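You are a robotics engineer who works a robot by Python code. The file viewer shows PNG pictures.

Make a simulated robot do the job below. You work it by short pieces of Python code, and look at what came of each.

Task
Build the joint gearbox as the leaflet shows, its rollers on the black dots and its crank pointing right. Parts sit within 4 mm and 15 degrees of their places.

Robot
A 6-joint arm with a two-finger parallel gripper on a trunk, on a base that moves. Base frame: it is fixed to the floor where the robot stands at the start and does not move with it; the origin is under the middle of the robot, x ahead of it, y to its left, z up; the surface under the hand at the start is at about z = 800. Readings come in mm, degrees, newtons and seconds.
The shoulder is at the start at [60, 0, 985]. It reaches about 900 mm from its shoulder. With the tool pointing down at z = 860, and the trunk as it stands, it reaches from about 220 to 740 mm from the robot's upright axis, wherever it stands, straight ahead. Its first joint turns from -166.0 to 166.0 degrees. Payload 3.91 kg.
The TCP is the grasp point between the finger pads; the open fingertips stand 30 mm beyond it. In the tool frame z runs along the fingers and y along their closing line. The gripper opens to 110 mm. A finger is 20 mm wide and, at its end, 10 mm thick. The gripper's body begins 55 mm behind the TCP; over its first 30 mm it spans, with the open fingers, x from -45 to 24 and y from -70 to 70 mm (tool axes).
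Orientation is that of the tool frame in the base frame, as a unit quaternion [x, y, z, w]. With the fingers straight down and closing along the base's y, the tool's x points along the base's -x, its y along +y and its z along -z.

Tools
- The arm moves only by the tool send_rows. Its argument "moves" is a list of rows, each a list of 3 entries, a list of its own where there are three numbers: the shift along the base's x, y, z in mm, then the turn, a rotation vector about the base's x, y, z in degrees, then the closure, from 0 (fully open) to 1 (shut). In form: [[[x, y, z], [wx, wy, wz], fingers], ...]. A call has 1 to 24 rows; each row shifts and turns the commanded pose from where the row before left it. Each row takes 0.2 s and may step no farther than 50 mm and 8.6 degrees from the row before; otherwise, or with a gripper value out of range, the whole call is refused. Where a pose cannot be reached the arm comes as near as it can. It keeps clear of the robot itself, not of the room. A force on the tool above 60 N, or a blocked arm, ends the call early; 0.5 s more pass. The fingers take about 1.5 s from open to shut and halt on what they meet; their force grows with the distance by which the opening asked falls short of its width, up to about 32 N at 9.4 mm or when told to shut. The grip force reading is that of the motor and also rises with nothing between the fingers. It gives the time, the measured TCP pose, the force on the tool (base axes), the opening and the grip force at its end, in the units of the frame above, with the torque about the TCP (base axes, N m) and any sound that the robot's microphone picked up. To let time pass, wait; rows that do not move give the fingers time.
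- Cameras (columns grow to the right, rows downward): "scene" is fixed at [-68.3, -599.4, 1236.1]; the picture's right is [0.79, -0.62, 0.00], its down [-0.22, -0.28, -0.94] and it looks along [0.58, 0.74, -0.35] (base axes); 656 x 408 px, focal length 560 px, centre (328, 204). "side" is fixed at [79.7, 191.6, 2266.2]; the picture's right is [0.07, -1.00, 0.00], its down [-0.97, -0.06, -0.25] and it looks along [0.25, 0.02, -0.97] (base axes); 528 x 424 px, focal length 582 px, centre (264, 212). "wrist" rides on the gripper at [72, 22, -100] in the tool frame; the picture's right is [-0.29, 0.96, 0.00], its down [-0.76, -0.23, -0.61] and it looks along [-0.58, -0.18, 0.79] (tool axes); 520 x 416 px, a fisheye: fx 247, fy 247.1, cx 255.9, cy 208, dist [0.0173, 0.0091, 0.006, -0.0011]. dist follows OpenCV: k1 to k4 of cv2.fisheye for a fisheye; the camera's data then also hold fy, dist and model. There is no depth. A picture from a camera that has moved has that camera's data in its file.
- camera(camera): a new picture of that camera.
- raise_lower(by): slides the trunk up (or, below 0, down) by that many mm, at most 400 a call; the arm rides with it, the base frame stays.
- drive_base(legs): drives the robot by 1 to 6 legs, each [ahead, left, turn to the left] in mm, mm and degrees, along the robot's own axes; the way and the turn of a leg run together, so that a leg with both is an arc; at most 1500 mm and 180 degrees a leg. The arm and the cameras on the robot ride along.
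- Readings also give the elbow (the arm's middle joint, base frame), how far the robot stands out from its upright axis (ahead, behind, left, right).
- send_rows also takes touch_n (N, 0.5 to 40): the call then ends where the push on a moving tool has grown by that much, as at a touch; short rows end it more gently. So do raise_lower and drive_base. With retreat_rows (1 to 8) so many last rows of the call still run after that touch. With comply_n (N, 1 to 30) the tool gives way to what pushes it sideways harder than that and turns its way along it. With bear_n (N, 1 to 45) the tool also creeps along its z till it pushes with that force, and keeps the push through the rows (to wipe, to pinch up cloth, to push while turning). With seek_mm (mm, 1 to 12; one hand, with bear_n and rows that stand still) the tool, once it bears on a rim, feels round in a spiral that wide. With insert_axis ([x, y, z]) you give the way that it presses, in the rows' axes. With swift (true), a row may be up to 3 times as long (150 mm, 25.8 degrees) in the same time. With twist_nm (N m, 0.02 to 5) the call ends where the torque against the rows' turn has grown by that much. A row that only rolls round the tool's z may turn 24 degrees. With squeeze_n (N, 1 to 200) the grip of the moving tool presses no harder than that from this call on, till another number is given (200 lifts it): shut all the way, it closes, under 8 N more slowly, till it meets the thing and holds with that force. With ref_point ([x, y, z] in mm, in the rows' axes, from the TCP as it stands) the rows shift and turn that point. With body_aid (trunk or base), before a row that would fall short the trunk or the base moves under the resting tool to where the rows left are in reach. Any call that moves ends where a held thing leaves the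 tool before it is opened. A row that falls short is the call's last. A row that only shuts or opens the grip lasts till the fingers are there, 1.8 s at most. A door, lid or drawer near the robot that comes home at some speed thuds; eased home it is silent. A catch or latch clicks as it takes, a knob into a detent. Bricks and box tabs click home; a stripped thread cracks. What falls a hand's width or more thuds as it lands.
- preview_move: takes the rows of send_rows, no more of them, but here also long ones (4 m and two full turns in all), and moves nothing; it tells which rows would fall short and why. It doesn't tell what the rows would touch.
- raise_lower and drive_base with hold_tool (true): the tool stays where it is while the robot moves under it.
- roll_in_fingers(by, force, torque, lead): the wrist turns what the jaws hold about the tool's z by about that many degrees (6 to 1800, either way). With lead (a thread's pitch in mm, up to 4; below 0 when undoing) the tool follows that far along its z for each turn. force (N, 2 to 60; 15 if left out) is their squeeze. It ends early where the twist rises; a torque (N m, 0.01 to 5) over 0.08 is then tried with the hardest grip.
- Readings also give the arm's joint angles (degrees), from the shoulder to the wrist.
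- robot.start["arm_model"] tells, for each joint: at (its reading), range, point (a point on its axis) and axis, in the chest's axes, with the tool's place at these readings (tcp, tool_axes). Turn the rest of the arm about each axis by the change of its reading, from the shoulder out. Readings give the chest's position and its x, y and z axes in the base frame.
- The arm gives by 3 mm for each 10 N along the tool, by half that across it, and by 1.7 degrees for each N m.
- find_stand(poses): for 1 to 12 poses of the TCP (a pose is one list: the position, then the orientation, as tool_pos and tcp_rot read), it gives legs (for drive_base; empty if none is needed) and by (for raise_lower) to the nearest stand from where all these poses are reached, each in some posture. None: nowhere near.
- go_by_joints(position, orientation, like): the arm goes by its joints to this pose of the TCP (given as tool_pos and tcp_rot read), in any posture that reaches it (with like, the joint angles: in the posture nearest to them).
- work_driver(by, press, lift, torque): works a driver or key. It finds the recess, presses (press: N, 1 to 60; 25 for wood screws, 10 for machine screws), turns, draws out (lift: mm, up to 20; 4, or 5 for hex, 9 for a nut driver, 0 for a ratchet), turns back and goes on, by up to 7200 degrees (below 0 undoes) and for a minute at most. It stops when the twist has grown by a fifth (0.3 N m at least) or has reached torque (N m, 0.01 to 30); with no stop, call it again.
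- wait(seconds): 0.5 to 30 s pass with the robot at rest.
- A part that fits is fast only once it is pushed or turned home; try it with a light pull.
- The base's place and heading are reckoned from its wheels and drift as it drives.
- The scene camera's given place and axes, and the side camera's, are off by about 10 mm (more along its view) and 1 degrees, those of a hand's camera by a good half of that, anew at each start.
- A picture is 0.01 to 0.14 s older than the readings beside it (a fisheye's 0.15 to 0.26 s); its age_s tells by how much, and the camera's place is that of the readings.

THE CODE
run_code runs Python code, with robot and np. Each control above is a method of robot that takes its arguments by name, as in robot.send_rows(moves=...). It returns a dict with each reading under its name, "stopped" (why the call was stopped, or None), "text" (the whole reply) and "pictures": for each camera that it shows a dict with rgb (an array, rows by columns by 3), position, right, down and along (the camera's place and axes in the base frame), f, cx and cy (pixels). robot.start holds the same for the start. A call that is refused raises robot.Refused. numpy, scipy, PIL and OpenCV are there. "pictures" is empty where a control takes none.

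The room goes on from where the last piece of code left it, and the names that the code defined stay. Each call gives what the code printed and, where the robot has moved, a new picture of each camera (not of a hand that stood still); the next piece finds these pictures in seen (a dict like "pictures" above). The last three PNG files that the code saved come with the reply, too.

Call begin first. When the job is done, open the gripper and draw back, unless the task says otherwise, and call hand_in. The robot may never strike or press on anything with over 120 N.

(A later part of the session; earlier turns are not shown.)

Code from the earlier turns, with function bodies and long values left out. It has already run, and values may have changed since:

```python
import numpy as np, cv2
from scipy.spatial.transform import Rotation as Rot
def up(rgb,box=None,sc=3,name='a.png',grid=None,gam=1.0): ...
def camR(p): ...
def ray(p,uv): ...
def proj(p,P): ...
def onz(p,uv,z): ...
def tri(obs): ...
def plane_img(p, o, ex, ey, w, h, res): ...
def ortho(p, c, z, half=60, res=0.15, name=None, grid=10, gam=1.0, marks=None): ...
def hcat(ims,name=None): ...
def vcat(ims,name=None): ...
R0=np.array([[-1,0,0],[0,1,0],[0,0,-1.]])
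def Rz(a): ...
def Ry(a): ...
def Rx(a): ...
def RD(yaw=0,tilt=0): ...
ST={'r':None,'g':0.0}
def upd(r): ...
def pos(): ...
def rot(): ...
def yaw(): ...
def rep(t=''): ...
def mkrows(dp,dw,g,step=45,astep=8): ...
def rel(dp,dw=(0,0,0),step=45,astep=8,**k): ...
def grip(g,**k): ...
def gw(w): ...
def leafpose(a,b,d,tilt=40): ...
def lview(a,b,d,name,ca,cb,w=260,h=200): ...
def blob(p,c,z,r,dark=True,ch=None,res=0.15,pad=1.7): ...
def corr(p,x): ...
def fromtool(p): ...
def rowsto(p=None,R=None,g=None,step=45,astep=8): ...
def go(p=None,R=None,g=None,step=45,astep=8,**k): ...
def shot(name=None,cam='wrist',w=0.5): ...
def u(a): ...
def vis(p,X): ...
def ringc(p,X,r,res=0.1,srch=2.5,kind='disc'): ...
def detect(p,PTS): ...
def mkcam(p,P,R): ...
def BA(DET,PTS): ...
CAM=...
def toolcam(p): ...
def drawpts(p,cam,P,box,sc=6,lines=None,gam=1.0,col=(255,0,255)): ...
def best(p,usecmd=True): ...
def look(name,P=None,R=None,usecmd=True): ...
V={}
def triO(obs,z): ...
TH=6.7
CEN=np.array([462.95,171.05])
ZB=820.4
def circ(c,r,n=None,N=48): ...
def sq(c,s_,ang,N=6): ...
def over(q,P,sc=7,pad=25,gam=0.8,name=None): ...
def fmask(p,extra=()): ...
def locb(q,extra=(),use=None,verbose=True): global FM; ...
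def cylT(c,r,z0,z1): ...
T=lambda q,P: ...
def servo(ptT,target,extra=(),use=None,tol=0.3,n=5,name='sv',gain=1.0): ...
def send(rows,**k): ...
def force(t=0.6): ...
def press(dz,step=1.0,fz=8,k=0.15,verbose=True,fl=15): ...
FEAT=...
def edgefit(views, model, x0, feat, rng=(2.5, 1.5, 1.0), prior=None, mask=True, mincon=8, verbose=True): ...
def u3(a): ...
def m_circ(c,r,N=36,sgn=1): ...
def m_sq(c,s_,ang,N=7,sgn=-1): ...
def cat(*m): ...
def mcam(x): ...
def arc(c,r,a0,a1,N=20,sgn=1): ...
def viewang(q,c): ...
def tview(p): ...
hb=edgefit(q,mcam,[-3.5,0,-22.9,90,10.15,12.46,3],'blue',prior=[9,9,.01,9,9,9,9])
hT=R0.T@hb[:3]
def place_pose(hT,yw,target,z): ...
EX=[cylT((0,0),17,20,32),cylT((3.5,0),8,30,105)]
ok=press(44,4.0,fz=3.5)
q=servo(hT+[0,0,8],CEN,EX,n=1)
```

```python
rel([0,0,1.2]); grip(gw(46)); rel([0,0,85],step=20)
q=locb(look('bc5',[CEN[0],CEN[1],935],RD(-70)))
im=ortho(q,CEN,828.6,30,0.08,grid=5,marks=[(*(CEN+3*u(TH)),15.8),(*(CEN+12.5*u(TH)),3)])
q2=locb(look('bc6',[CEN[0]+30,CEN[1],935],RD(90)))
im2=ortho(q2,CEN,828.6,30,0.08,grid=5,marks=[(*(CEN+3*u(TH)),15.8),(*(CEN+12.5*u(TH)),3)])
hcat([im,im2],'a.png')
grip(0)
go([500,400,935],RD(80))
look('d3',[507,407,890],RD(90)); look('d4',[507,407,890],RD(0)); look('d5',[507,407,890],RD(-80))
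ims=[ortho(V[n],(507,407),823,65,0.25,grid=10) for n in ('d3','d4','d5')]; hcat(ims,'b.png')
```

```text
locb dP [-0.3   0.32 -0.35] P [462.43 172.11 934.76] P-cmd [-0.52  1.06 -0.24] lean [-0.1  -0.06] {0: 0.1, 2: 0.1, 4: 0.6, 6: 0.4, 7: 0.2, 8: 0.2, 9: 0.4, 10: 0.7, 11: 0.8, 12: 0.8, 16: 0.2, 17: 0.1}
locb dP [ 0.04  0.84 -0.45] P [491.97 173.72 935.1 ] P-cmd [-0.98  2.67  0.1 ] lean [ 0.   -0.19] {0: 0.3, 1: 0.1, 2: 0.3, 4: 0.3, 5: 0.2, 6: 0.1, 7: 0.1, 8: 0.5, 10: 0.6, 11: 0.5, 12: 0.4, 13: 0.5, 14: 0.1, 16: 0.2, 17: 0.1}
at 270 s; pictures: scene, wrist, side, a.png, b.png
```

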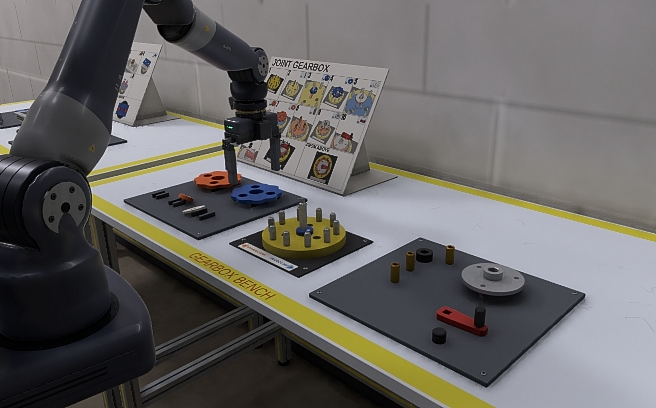

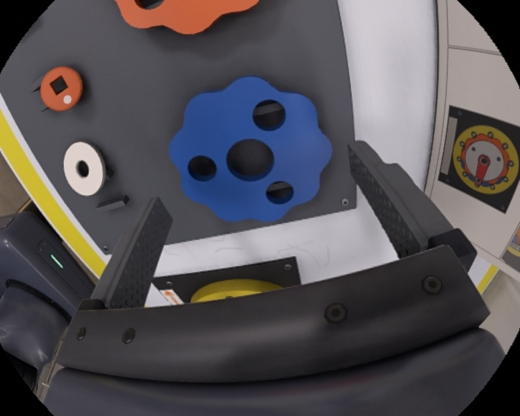

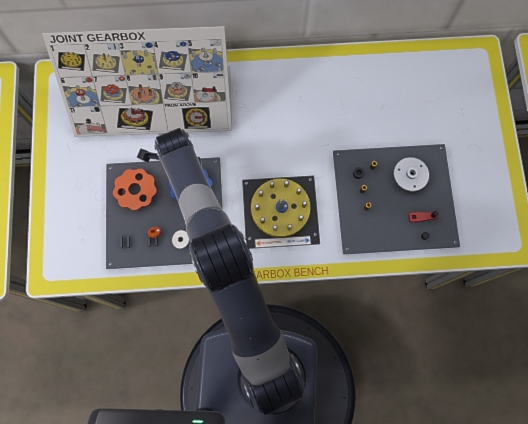

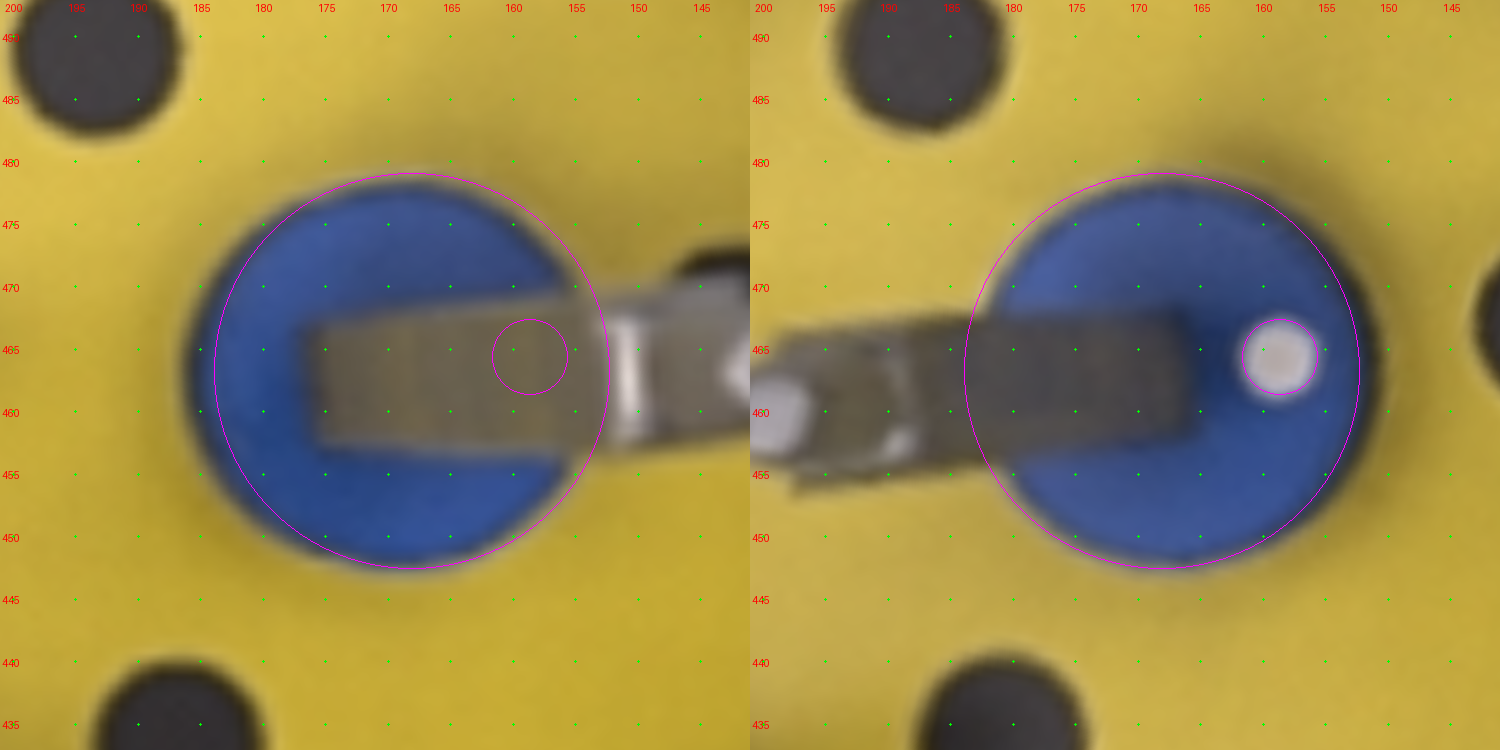

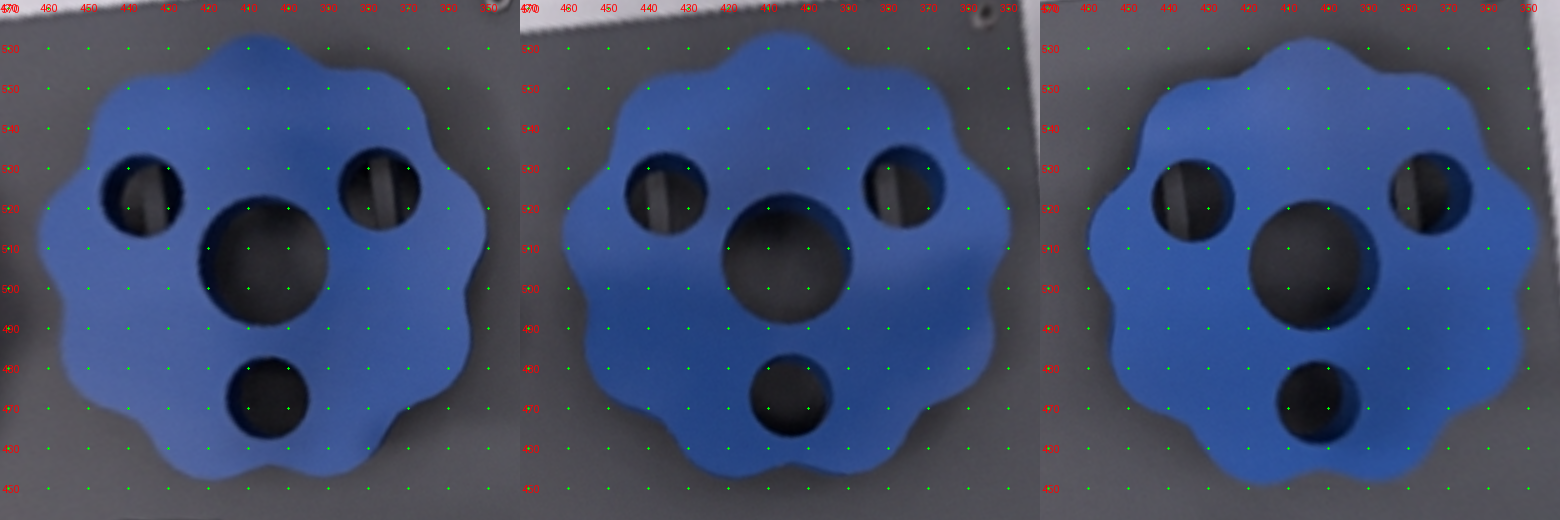

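```python
def mholes(x):  # x,y,z,ang,Rh,rh,rc
    return cat(m_circ(x[:3],x[6],36,-1),*[m_circ(x[:3]+x[4]*u3(x[3]+120*k),x[5],24,-1) for k in range(3)])
xd=edgefit([V[n] for n in('d1','d2','d3','d4','d5')],mholes,[506.8,405.5,823,31.5,34.3,10.2,16.2],'blue')
per={}
for n in('d3','d4','d5'): per[n]=edgefit(V[n],mholes,xd,'blue',prior=[9,9,.01,9,9,9,9])
def prof(c,a): 
    t=np.radians(9*np.asarray(a,float)); return c[0]-c[1]*np.cos(t)-c[2]*np.cos(2*t)-c[3]*np.cos(3*t)
def m_out(c3,ang,c,N=180):
    a=np.arange(N)*360/N; P=np.array([prof(c,k)*u3(ang+k) for k in a]); P2=np.array([prof(c,k+.1)*u3(ang+k+.1) for k in a])
    t=P2-P; n=np.cross(t,[0,0,1]); n/=np.linalg.norm(n,axis=1)[:,None]; return c3+P,n
for n in('d3','d4','d5'):
    x=per[n]; c=edgefit(V[n],lambda y:m_out(x[:3],x[3]+y[4],y[:4]),[54.3,2.6,0.3,0,0],'blue')
PR=c[:4]
# width for pads of 20 mm, by offset t, axis across a valley
a=np.arange(0,360,0.2); r=prof(PR,a); X=r*np.cos(np.radians(a)); Y=r*np.sin(np.radians(a))
for t in (0,5,10,14,16,18,20,22,25): 
    k=(abs(X-t)<=10); print(t,2*Y[k].max(),'contact at',X[k][Y[k].argmax()])
print([(t,round(Y[(abs(X-t)<.2)].max(),2)) for t in range(0,34,2)])
```

```text
fit [505.74 405.71 826.69  31.62  33.4    9.99  15.82] n 540 of 540 med px 0.37
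  fit [506.12 404.6  826.69  31.72  33.42  10.02  15.86] n 108 of 108 med px 0.11
  fit [505.64 405.86 826.69  31.7   33.41  10.04  15.89] n 108 of 108 med px 0.11
  fit [505.87 405.27 826.69  31.68  33.5   10.05  15.87] n 108 of 108 med px 0.10
  fit [52.82  2.71  0.26 -0.01  0.07] n 180 of 180 med px 0.10
  fit [52.81  2.72  0.28 -0.03  0.  ] n 180 of 180 med px 0.10
  fit [52.92  2.73  0.27 -0.   -0.01] n 180 of 180 med px 0.12
0 109.55772030569133 contact at -6.920179355095282
5 109.33285274677937 contact at -4.9750345314153765
10 106.37854966438513 contact at 3.256903758610675e-15
14 101.96792604908508 contact at 4.102072265940478
16 100.1109848535979 contact at 19.81837144593192
18 100.1109848535979 contact at 19.81837144593192
20 100.1109848535979 contact at 19.81837144593192
22 100.1109848535979 contact at 19.81837144593192
25 100.1109848535979 contact at 19.81837144593192
[(0, np.float64(53.27)), (2, np.float64(52.26)), (4, np.float64(51.08)), (6, np.float64(50.03)), (8, np.float64(49.36)), (10, np.float64(49.03)), (12, np.float64(49.11)), (14, np.float64(49.41)), (16, np.float64(49.73)), (18, np.float64(49.98)), (20, np.float64(50.06)), (22, np.float64(49.94)), (24, np.float64(49.53)), (26, np.float64(48.82)), (28, np.float64(47.86)), (30, np.float64(46.41)), (32, np.float64(44.49))]
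at 270 s; pictures: none, as the robot has not moved
```

```python
ST['cp']=ST['cp']+np.mean([V[n]['tp']-V[n]['cp'] for n in('bc5','bc6','d3','d4','d5')],0)
xd=np.array([505.9,405.3,825.4,31.7,33.7,10.1,16.0]); PR=np.array([53.33,2.745,0.27,0])
def mdisc(x): return cat(mholes(np.r_[x[:4],33.7,10.1,16.0]),m_out(x[:3],x[3]+DPH,PR,90))
DPH=0
psi=xd[3]+162-120-90
g0=xd[:2]+20.55*u(psi+90)
go([*g0,875],RD(psi),g=1); grip(1)
go([*g0,861]); rel([0,0,-12],step=0.7,touch_n=2.5); rep(); print(force())
q=look('d6'); print(q['P'])
x=edgefit(q,mdisc,xd[:4],'blue',prior=[9,9,9,9]); print('top in tool',(x[:3]-q['P'])@q['R'])
over(q,mdisc(x)[0],5,20,name='a.png')
```

```text
t 277.0 pos [526.5 398.9 856.3] yaw -16.3 lean [-0.13 -0.1 ] F [-0.7, -0.7, 0.1] T [0.0, -0.01, 0.02] w 0.0 ff 11.8 stop stopped in row 12: the force on the tool changed by as much as was asked; the commanded pose now lies on the row's line, as far along as the tool got []
(array([ 0.6,  1.1, -0.6]), array([0.02, 0.01, 0.01]))
[526.11 398.78 856.36]
  fit [505.55 405.92 825.03  31.66] n 158 of 198 med px 0.18
top in tool [21.73  1.17 31.34]
at 278 s; pictures: scene, wrist, side, a.png
```

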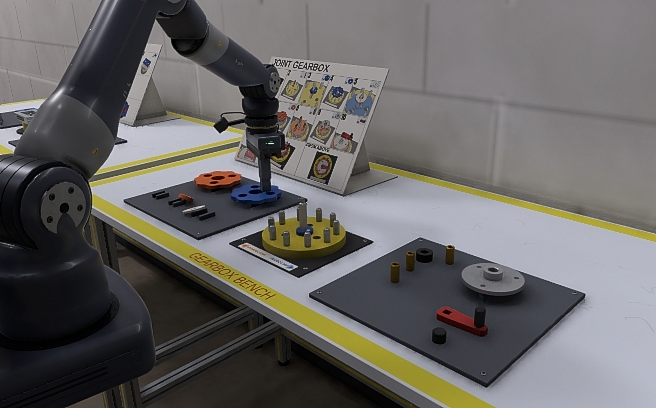

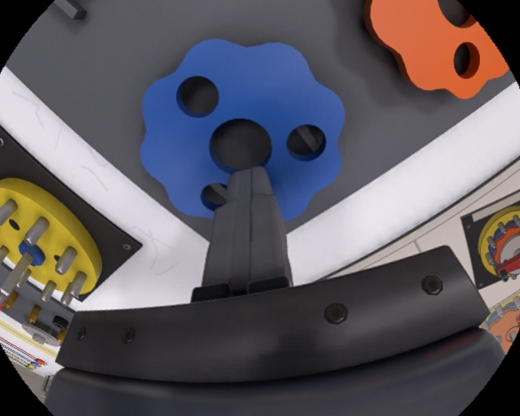

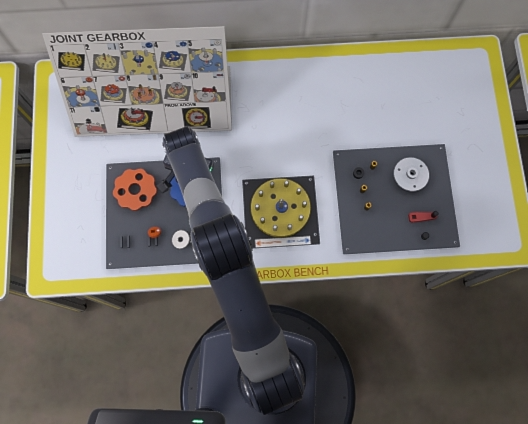

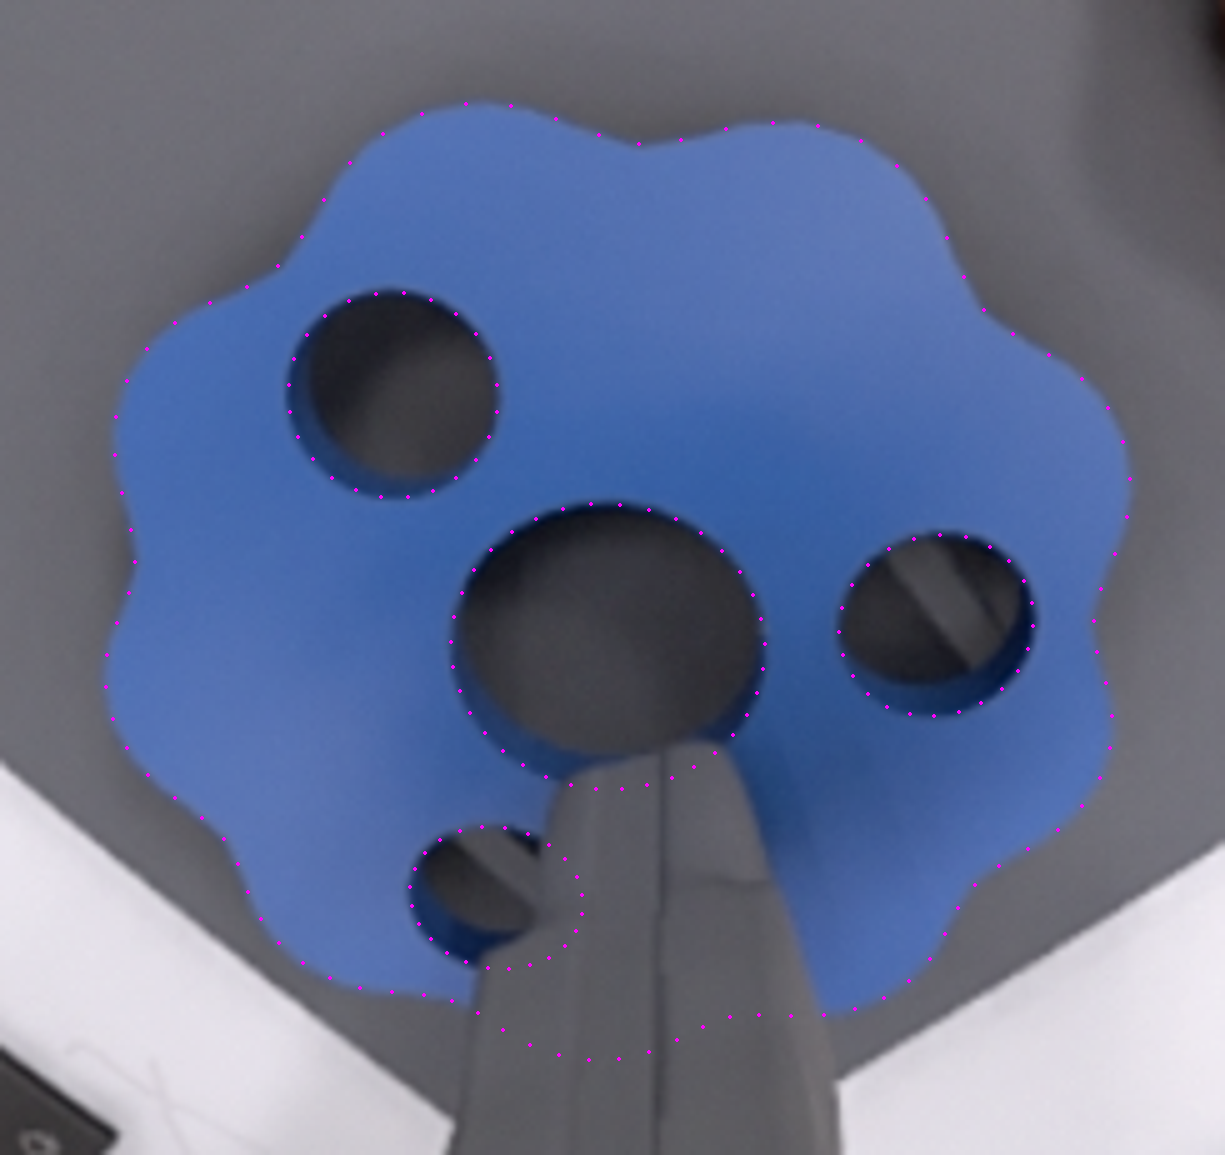

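```python
def intool(q,X): return (np.array(X)-q['P'])@q['R']
def yawof(R): M=R@R0.T; return np.degrees(np.arctan2(M[1,0],M[0,0]))
def align(fitfun,want,n=4,tol=0.35,zt=0.5,gain=0.85,name='al'):
    for i in range(n):
        q=look(name); X,x=fitfun(q); t=intool(q,X); e=q['R']@(t-np.array(want)); print(' in tool',t,'yaw %.2f'%yawof(q['R']),'lean',np.degrees(q['R'][:2,2]),x)
        if (np.linalg.norm(e[:2])<tol and abs(e[2])<zt) or i==n-1: break
        rel(gain*e)
    return q,x
rel([0,0,8]); grip(0)
xd=np.r_[x[:4],xd[4:]]
def fd(q):
    x=edgefit(q,mdisc,xd[:4],'blue',prior=[9,9,9,9],verbose=False); return x[:3],x
q,x=align(fd,[20.55,0.4,35],n=2,tol=0.6,zt=2)
rel([0,0,-10],step=2,touch_n=3); rep()
q,x=align(fd,[20.55,0.4,23.7])
over(q,np.vstack([mdisc(x)[0],mholes(np.r_[x[:2],x[2]-8,x[3],33.7,10.1,16])[0]]),5,20,name='a.png')
```

```text
in tool [21.69  0.86 39.42] yaw -16.39 lean [-0.02 -0.11] [505.68 406.23 825.36  31.69]
 in tool [21.6   1.2  35.34] yaw -16.40 lean [-0.09 -0.1 ] [505.6  406.36 825.06  31.72]
 t 283.5 pos [524.8 400.  850.1] yaw -16.3 lean [-0.11  0.02] F [-0.9, 1.0, -0.2] T [-0.02, 0.01, 0.02] w 110.0 ff 0.1 stop None []
 in tool [19.78  0.68 24.61] yaw -16.40 lean [-0.04 -0.06] [506.03 406.11 825.15  31.69]
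 in tool [20.88  0.98 23.71] yaw -16.44 lean [-0.   -0.05] [506.12 406.36 824.76  31.65]
 in tool [20.85  0.96 23.7 ] yaw -16.44 lean [-0.   -0.05] [506.1  406.52 824.76  31.68]
 in tool [20.02  0.52 22.76] yaw -16.40 lean [0.02 0.02] [506.1  406.28 824.79  31.66]
at 287 s; pictures: scene, wrist, side, a.png
```

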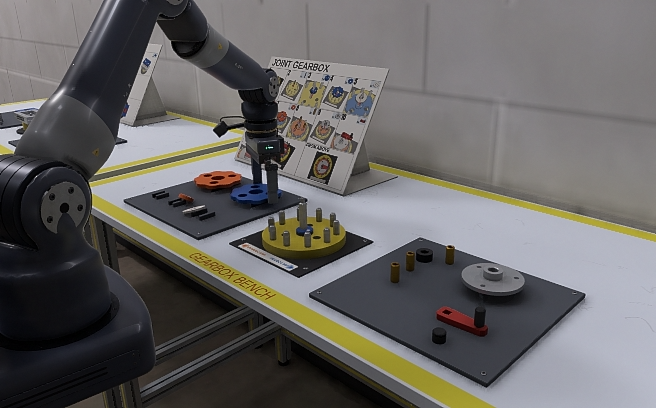

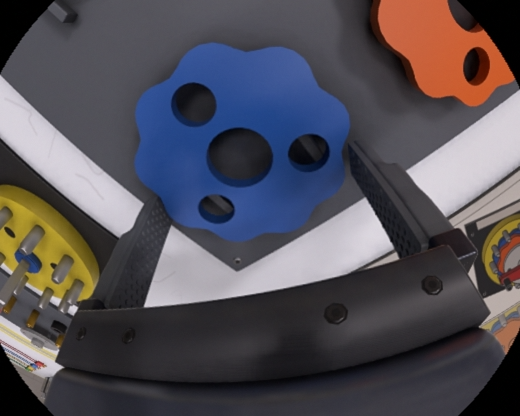

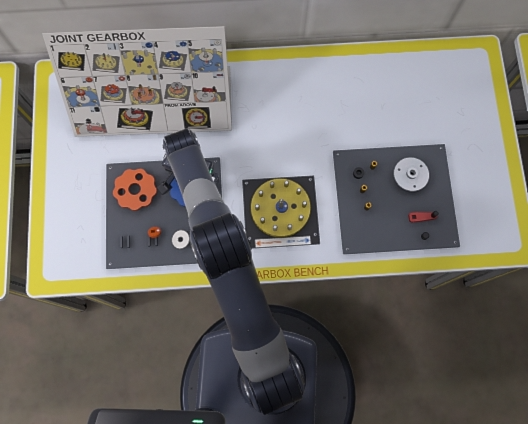

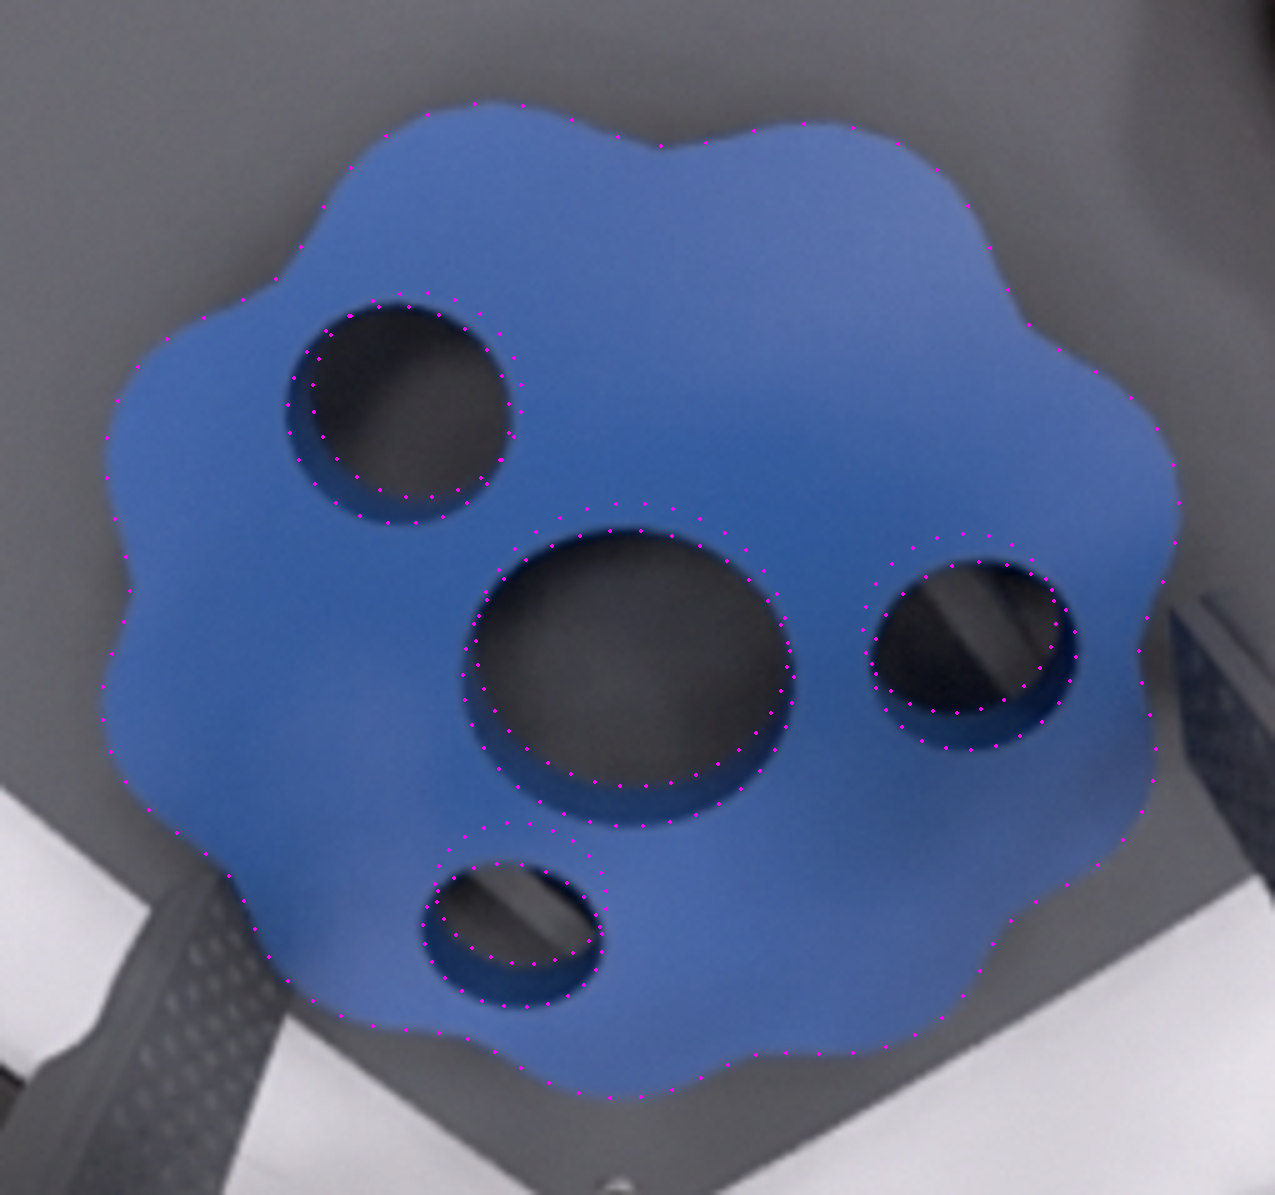

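```python
q,x=align(fd,[20.55,0.5,23.5],n=4,tol=0.4,zt=0.5,gain=0.7)
grip(1,squeeze_n=32); rep(); print(force())
q=look('d7'); X,x=fd(q); print(intool(q,X),x,x[3]-yawof(q['R']))
rel([0,0,12],step=3); rep()
def tilted(mfun):
    def m(x):
        P,N=mfun(np.r_[0,0,0,x[3]]); R=Rot.from_rotvec([x[4],x[5],0],degrees=True).as_matrix()
        return P@R.T+x[:3],N@R.T
    return m
mdt=tilted(mdisc)
q=tview(look('d8')); hd=edgefit(q,mdt,[-20.5,0.5,-23.5,48,0,0],'blue')
rel([0,0,30],step=10); upd(robot.wait(seconds=3))
q=tview(look('d9')); hd=edgefit(q,mdt,hd,'blue'); rep()
over(q,mdt(hd)[0],5,20,name='a.png')
```

```text
in tool [20.07  0.53 22.82] yaw -16.41 lean [0.03 0.02] [506.1  406.3  824.74  31.67]
 in tool [20.59 -0.08 23.62] yaw -16.33 lean [ 0.   -0.06] [506.05 406.22 825.3   31.77]
 in tool [20.38  0.76 23.8 ] yaw -16.39 lean [-0.01 -0.06] [506.53 406.48 825.56  31.71]
 t 290.3 pos [526.  400.7 848.7] yaw -16.3 lean [-0.13 -0.1 ] F [-0.7, 0.4, 0.1] T [0.04, -0.03, -0.03] w 100.7 ff 31.6 stop None []
(array([-0.6, -0.4,  0.7]), array([ 0.02, -0.02,  0.01]))
[20.55  0.77 23.87] [506.54 406.55 825.63  31.8 ] 48.16435887062183
 t 292.5 pos [526.3 399.7 862.2] yaw -16.3 lean [-0.13 -0.1 ] F [0.3, -0.5, -0.9] T [-0.05, -0.04, 0.02] w 100.7 ff 32.1 stop None []
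  fit [-20.53   0.81 -24.06  48.13  -0.04  -0.19] n 180 of 198 med px 0.16
  fit [-20.56   0.82 -24.34  48.06  -0.09  -0.17] n 170 of 198 med px 0.18
 t 297.5 pos [527.4 399.6 891.3] yaw -16.3 lean [-0.15 -0.21] F [-0.3, 0.3, -1.1] T [0.01, -0.07, 0.03] w 100.7 ff 31.1 stop None []
at 298 s; pictures: scene, wrist, side, a.png
```

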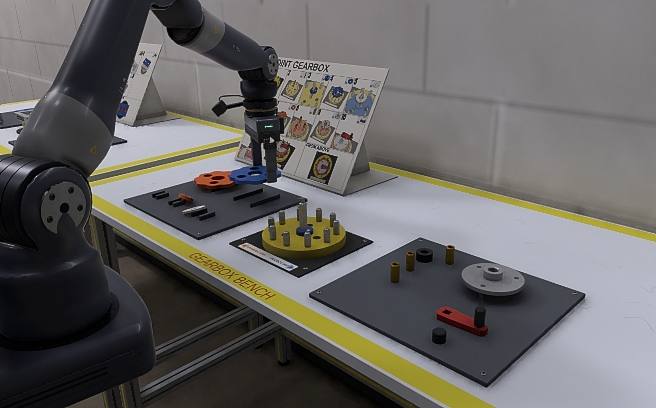

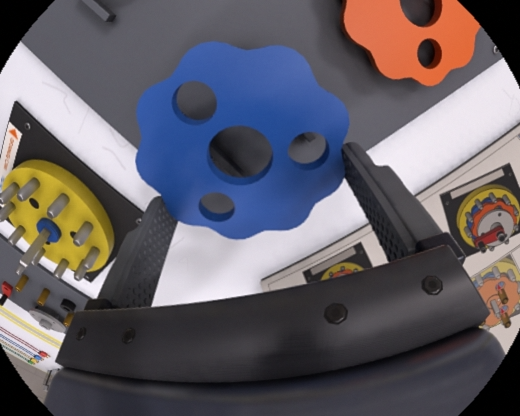

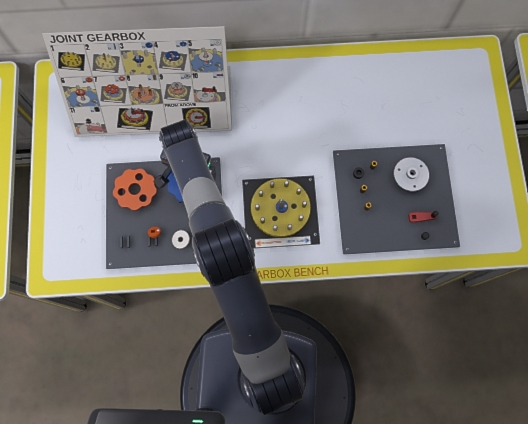

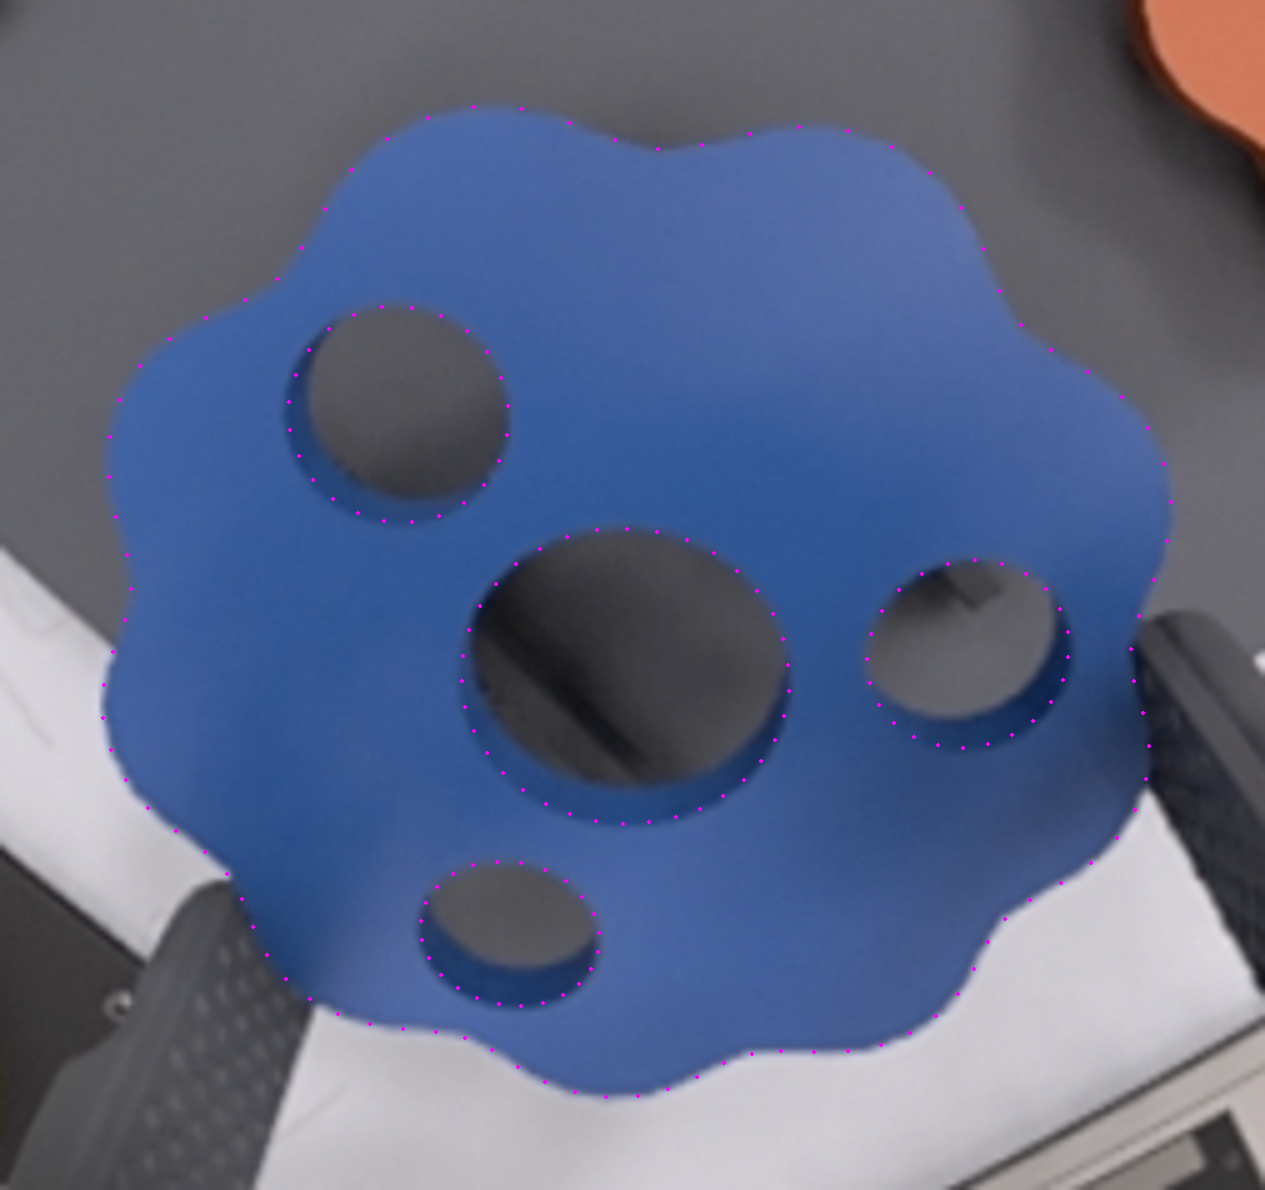

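```python
hT=R0.T@hd[:3]; yw=TH+120-hd[3]; E=2.9; tgt=CEN+E*u(TH); print(hT,yw)
go([520,390,950],step=20); go(*place_pose(hT,yw,tgt,950),step=25,astep=6)
EX=[cylT(hT[:2],57,23,33)]
go(*place_pose(hT,yw,tgt,925),step=12)
q=servo(hT+[0,0,8],tgt,EX,n=1)
hd2=edgefit(tview(q),mdt,hd,'blue')
e=tgt-T(q,hT+[0,0,8])[:2]; rel([*e,0])
rel([0,0,-42],step=5,touch_n=3); rep()
q=locb(look('d10'),EX); print(tgt-T(q,hT+[0,0,8])[:2],T(q,hT+[0,0,8]),yawof(q['R']))
def pinsP(z=844.7,r=3.7): return np.vstack([circ([*(CEN+59.25*u(TH+36*k)),z],r,N=14) for k in range(10)])
over(q,np.vstack([pinsP(),T(q,mdt(hd2)[0]@R0)]),5,15,name='a.png')
```

```text
[20.56  0.82 24.34] 78.64026155212119
 servo err [-1.94  0.11] z 892.24 lean [-0.05 -0.23] P-cmd [ 2.04  0.   -0.5 ]
  fit [-20.54   0.77 -24.38  48.13   0.14  -0.32] n 185 of 198 med px 0.30
 t 306.6 pos [468.4 186.7 882. ] yaw 78.4 lean [-0.18 -0.14] F [0.5, -0.4, -1.2] T [0.05, -0.01, -0.01] w 100.7 ff 31.7 stop None []
locb dP [ 0.55 -0.41  0.42] P [467.37 187.15 882.66] P-cmd [ 1.17 -1.13 -0.34] lean [-0.16 -0.25] {14: 0.0}
[0.92 1.15] [462.37 167.02 850.42] 78.48080183659502
at 307 s; pictures: scene, wrist, side, a.png
```

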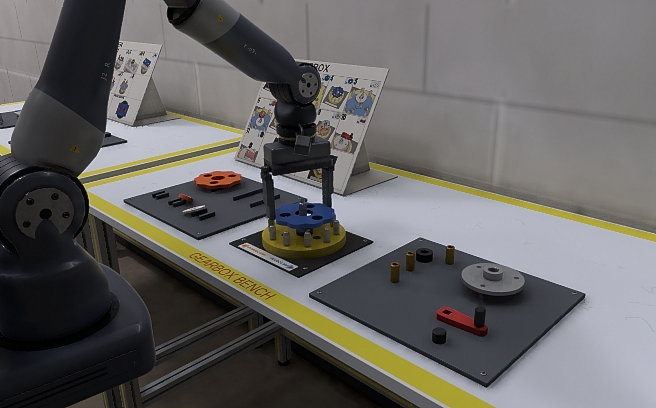

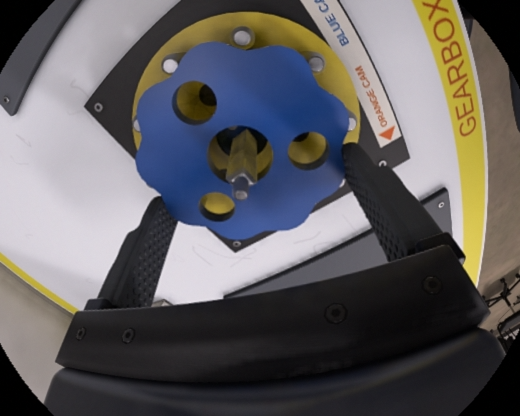

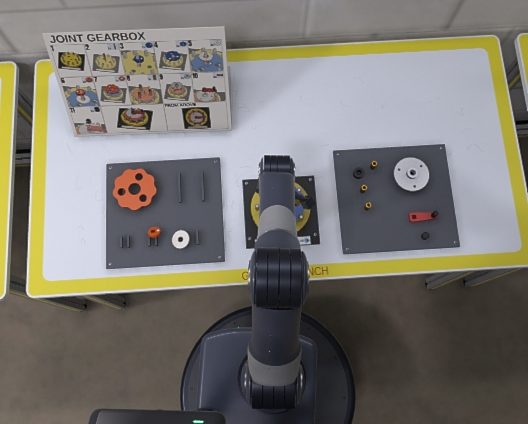

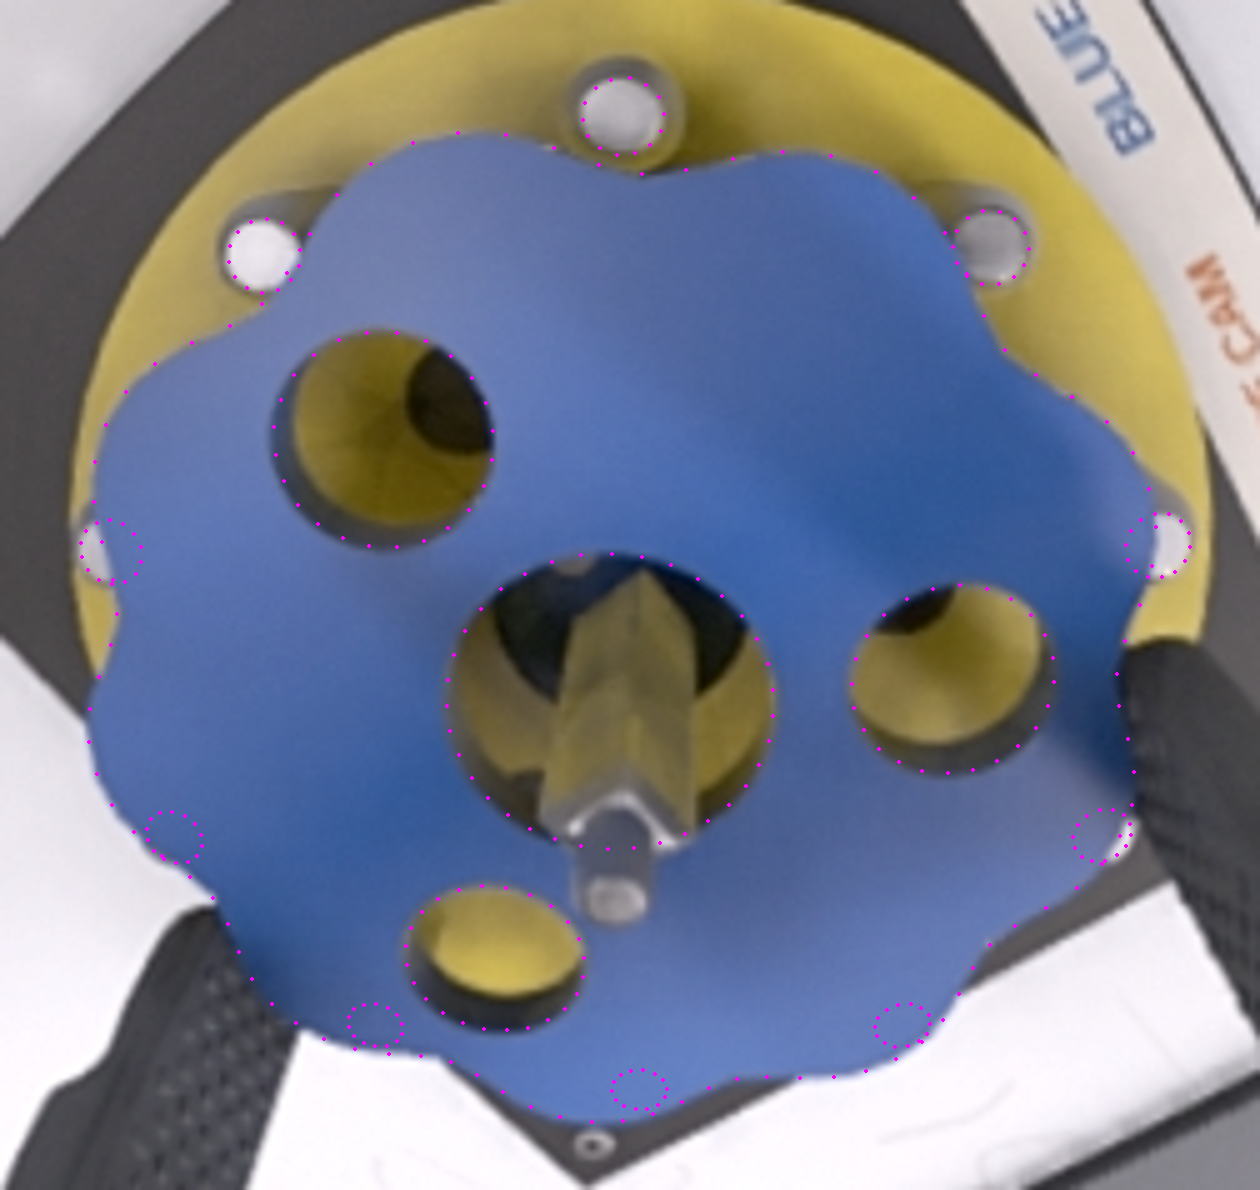

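```python
def m_rim(v,c,r,z,N=120):
    P,Nn=m_circ([c[0],c[1],z],r,N); k=((np.array([CEN[0],CEN[1],z])+76*Nn-v['position'])*Nn).sum(1)>0
    return P[k],Nn[k]
for n in ('D0','D1','D3','D7'):
    v=CAM[n]; edgefit(v,lambda x:m_rim(v,x[:2],x[2],ZB),[*CEN,76],'orange')
    edgefit(v,lambda x:cat(*[m_circ([*(x[:2]+x[4]*u(TH+x[3]+36*k)),x[2]],x[5],12) for k in range(10)]),[*CEN,844.7,0,59.25,3.7],'B',rng=(1,0.6),prior=[9,9,.01,9,9,9])
```

```text
fit [463.05 171.04  75.13] n 116 of 120 med px 0.08
  fit [463.   171.29 844.7   -0.07  59.42   3.7 ] n 117 of 120 med px 0.25
  fit [463.03 171.1   75.09] n 104 of 120 med px 0.10
  fit [462.97 171.36 844.7    0.01  59.46   3.75] n 112 of 120 med px 0.29
  fit [462.94 171.11  75.1 ] n 111 of 120 med px 0.11
  fit [462.87 171.44 844.7   -0.01  59.34   3.69] n 117 of 120 med px 0.21
  fit [463.01 170.92  75.17] n 107 of 120 med px 0.09
  fit [462.95 171.21 844.7    0.02  59.42   3.76] n 106 of 120 med px 0.22
at 307 s; pictures: none, as the robot has not moved
```

```python
def polymask(p,polys,dil=3):
    m=fmask(p); tc=toolcam(p)
    for P in polys: cv2.fillPoly(m,[np.round(proj(tc,P)).astype(np.int32)],1)
    yy,xx=np.mgrid[:416,:520]; m[np.hypot(xx-258,yy-208)>275]=1
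    return cv2.dilate(m,np.ones((dil,dil),np.uint8))
def locr(q,M,verbose=True,ang=False):
    # base shift as seen -> corrected tool pose
    Fo=FEAT['orange'](q['rgb'].astype(float)); Fb=q['rgb'][...,2].astype(float)
    def rim(x): return m_rim(q,CEN+x[:2],75.12,ZB+x[2])
    def pins(x): return cat(*[m_circ([*(CEN+x[:2]+59.4*u(TH+x[3]+36*k)),844.7+x[2]],3.72,14) for k in range(10)])
    x=edgefit(q,rim,[0,0,0],'orange',mask=M,prior=[1.5,1.5,1.0],verbose=verbose,mincon=15)
    # joint fit, blue channel: rim is low inside only against the bright table, so use pins alone for the angle
    y=edgefit(q,pins,[*x,0],'B',rng=(1,0.6),mask=M,prior=[.1,.1,.1,1],verbose=verbose,mincon=10)
    d=np.array(y[:3]); P=q['P']-d; o=mkcam(q,q['position']-d,camR(q)); o['P']=P; o['R']=q['R']; o['dth']=y[3]; return o
DISCPOLY=lambda h:[ (mdt(h)[0][108:]+[0,0,dz])@R0 for dz in (0,-8)]
def servod(h,tgt,n=4,tol=0.3,gain=0.75,feat='blue'):
    for i in range(n):
        q=look('sv'); h=edgefit(tview(q),mdt,h,feat,verbose=False); q=locr(q,polymask(q,DISCPOLY(h)),verbose=(i==0))
        X=T(q,R0.T@h[:3]+[0,0,8]); e=tgt-X[:2]; da=((yawof(q['R'])+h[3]-TH-q['dth'])+60)%120-60
        print(' err',e,'zb %.2f'%X[2],'dang %.2f'%da,'lean',np.degrees(q['R'][:2,2]),'h',h)
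        if np.linalg.norm(e)<tol or i==n-1: break
        rel([gain*e[0],gain*e[1],0])
    return q,h
rel([0,0,-3.5])
q,hd2=servod(hd2,tgt)
over(q,np.vstack([pinsP(),T(q,mdt(hd2)[0]@R0),m_rim(q,CEN,75.12,ZB)[0]]),4.5,10,name='a.png')
```

```text
fit [-0.63  0.52 -1.17] n 59 of 120 med px 0.09
  fit [-0.47  0.74 -1.1  -0.03] n 46 of 140 med px 0.18
 err [0.64 1.26] zb 848.12 dang -0.00 lean [-0.09 -0.23] h [-20.53   0.72 -24.2   48.08   0.19  -0.49]
 err [-0.07 -0.39] zb 846.80 dang -0.05 lean [-0.1  -0.31] h [-20.52   0.73 -24.11  48.08   0.19  -0.43]
 err [0.55 0.83] zb 847.03 dang -0.10 lean [-0.13 -0.22] h [-20.51   0.75 -24.18  48.07   0.09  -0.43]
 err [ 0.59 -0.36] zb 846.65 dang -0.06 lean [-0.14 -0.32] h [-20.5    0.74 -24.16  48.09   0.07  -0.43]
at 311 s; pictures: scene, wrist, side, a.png
```

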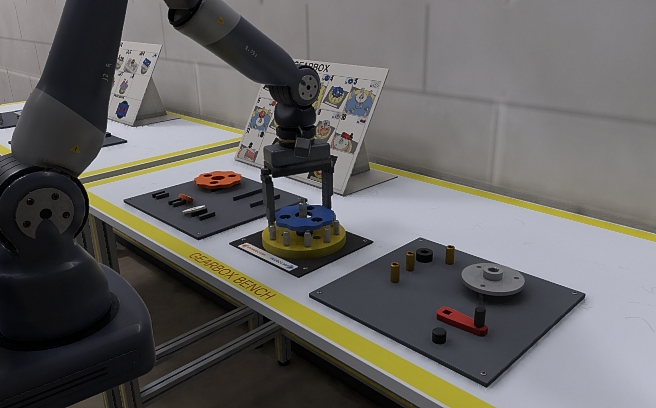

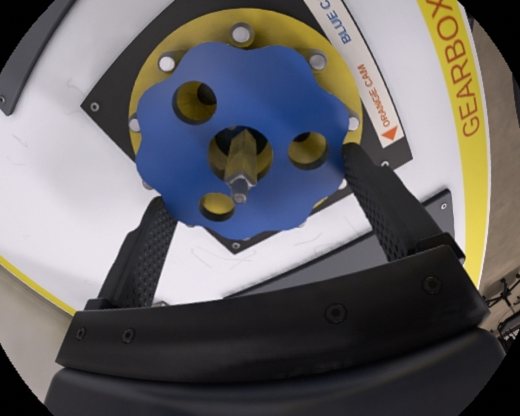

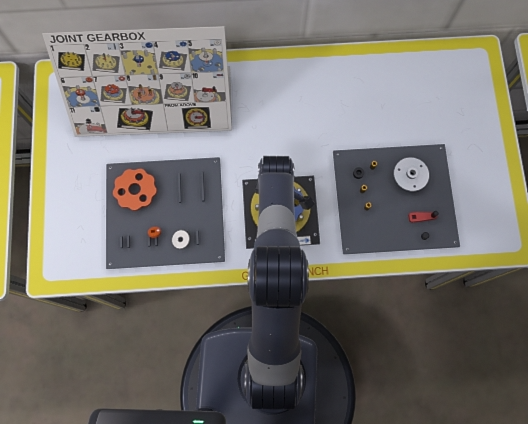

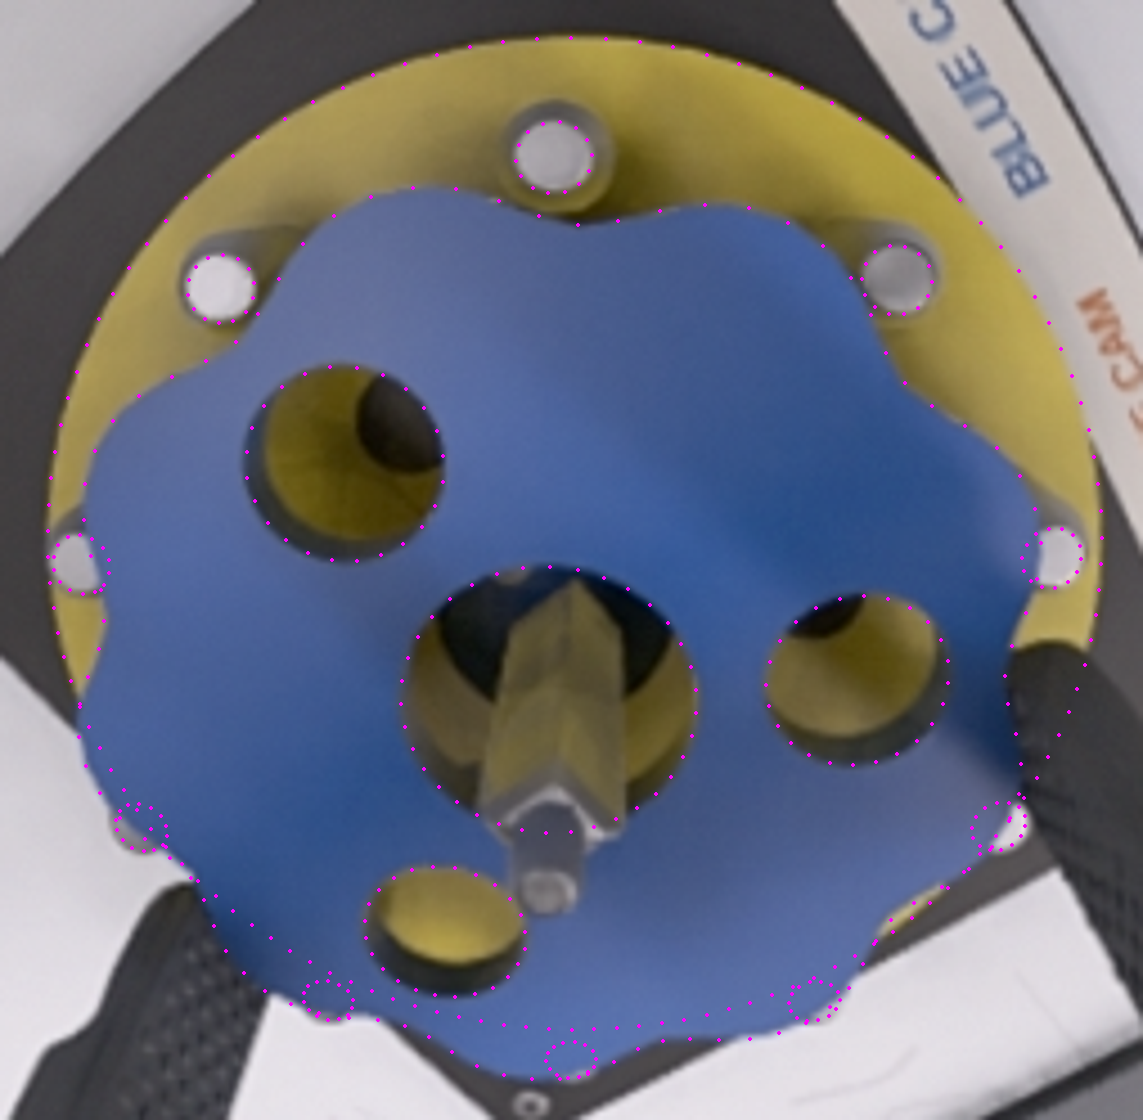

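```python
rel([0.45,0,0])
ok=press(10,1.0,fz=2.5); print(ok)
q,hd2=servod(hd2,tgt,n=1)
over(q,np.vstack([pinsP(),T(q,mdt(hd2)[0]@R0),m_rim(q,CEN,75.12,ZB)[0]]),4.5,10,name='a.png')
```

```text
cz 878.5 pos [469.1 189.2 877.5] F [ 0.5  0.7 -2.3] T [ 0.01 -0.03 -0.05] w 100.7
  cz 877.5 pos [470.3 189.1 876.9] F [-0.6  0.2 -1.7] T [ 0.04 -0.02 -0.03] w 100.7
  cz 876.5 pos [470.3 189.1 877. ] F [ 0.9  0.1 -1.4] T [ 0.03 -0.03  0.03] w 100.7
  cz 875.5 pos [469.9 190.2 873.8] F [-1.5 -2.7  0.7] T [-0.04 -0.05 -0.15] w 100.7
  cz 874.5 pos [469.7 189.6 873.1] F [ 0.2 -1.5 -0.3] T [ 0.04 -0.03 -0.03] w 100.7
  cz 873.5 pos [468.2 189.4 871.9] F [-0.4 -1.1 -1.2] T [0.   0.02 0.02] w 100.7
  cz 872.5 pos [468.4 189.2 871.4] F [-1.2 -1.7  0. ] T [ 0.05 -0.02 -0.03] w 100.7
  cz 871.5 pos [469.1 189.  869.7] F [ 0.3  0.6 -2.2] T [0.03 0.03 0.01] w 100.7
  cz 870.5 pos [469.  188.9 869.7] F [-0.7  0.6 -0.9] T [ 0.04 -0.04  0.03] w 100.7
  cz 869.5 pos [469.5 188.5 868.5] F [-0.1  0.4 -1.9] T [ 0.05 -0.02 -0.01] w 100.7
True
  fit [-0.72  0.34 -0.48] n 67 of 120 med px 0.11
  fit [-0.84  0.51 -0.18  0.04] n 115 of 140 med px 0.28
 err [-0.71  0.31] zb 836.07 dang -0.14 lean [-0.04 -0.23] h [-20.78   0.76 -24.9   48.15   0.08  -2.94]
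at 322 s; pictures: scene, wrist, side, a.png
```

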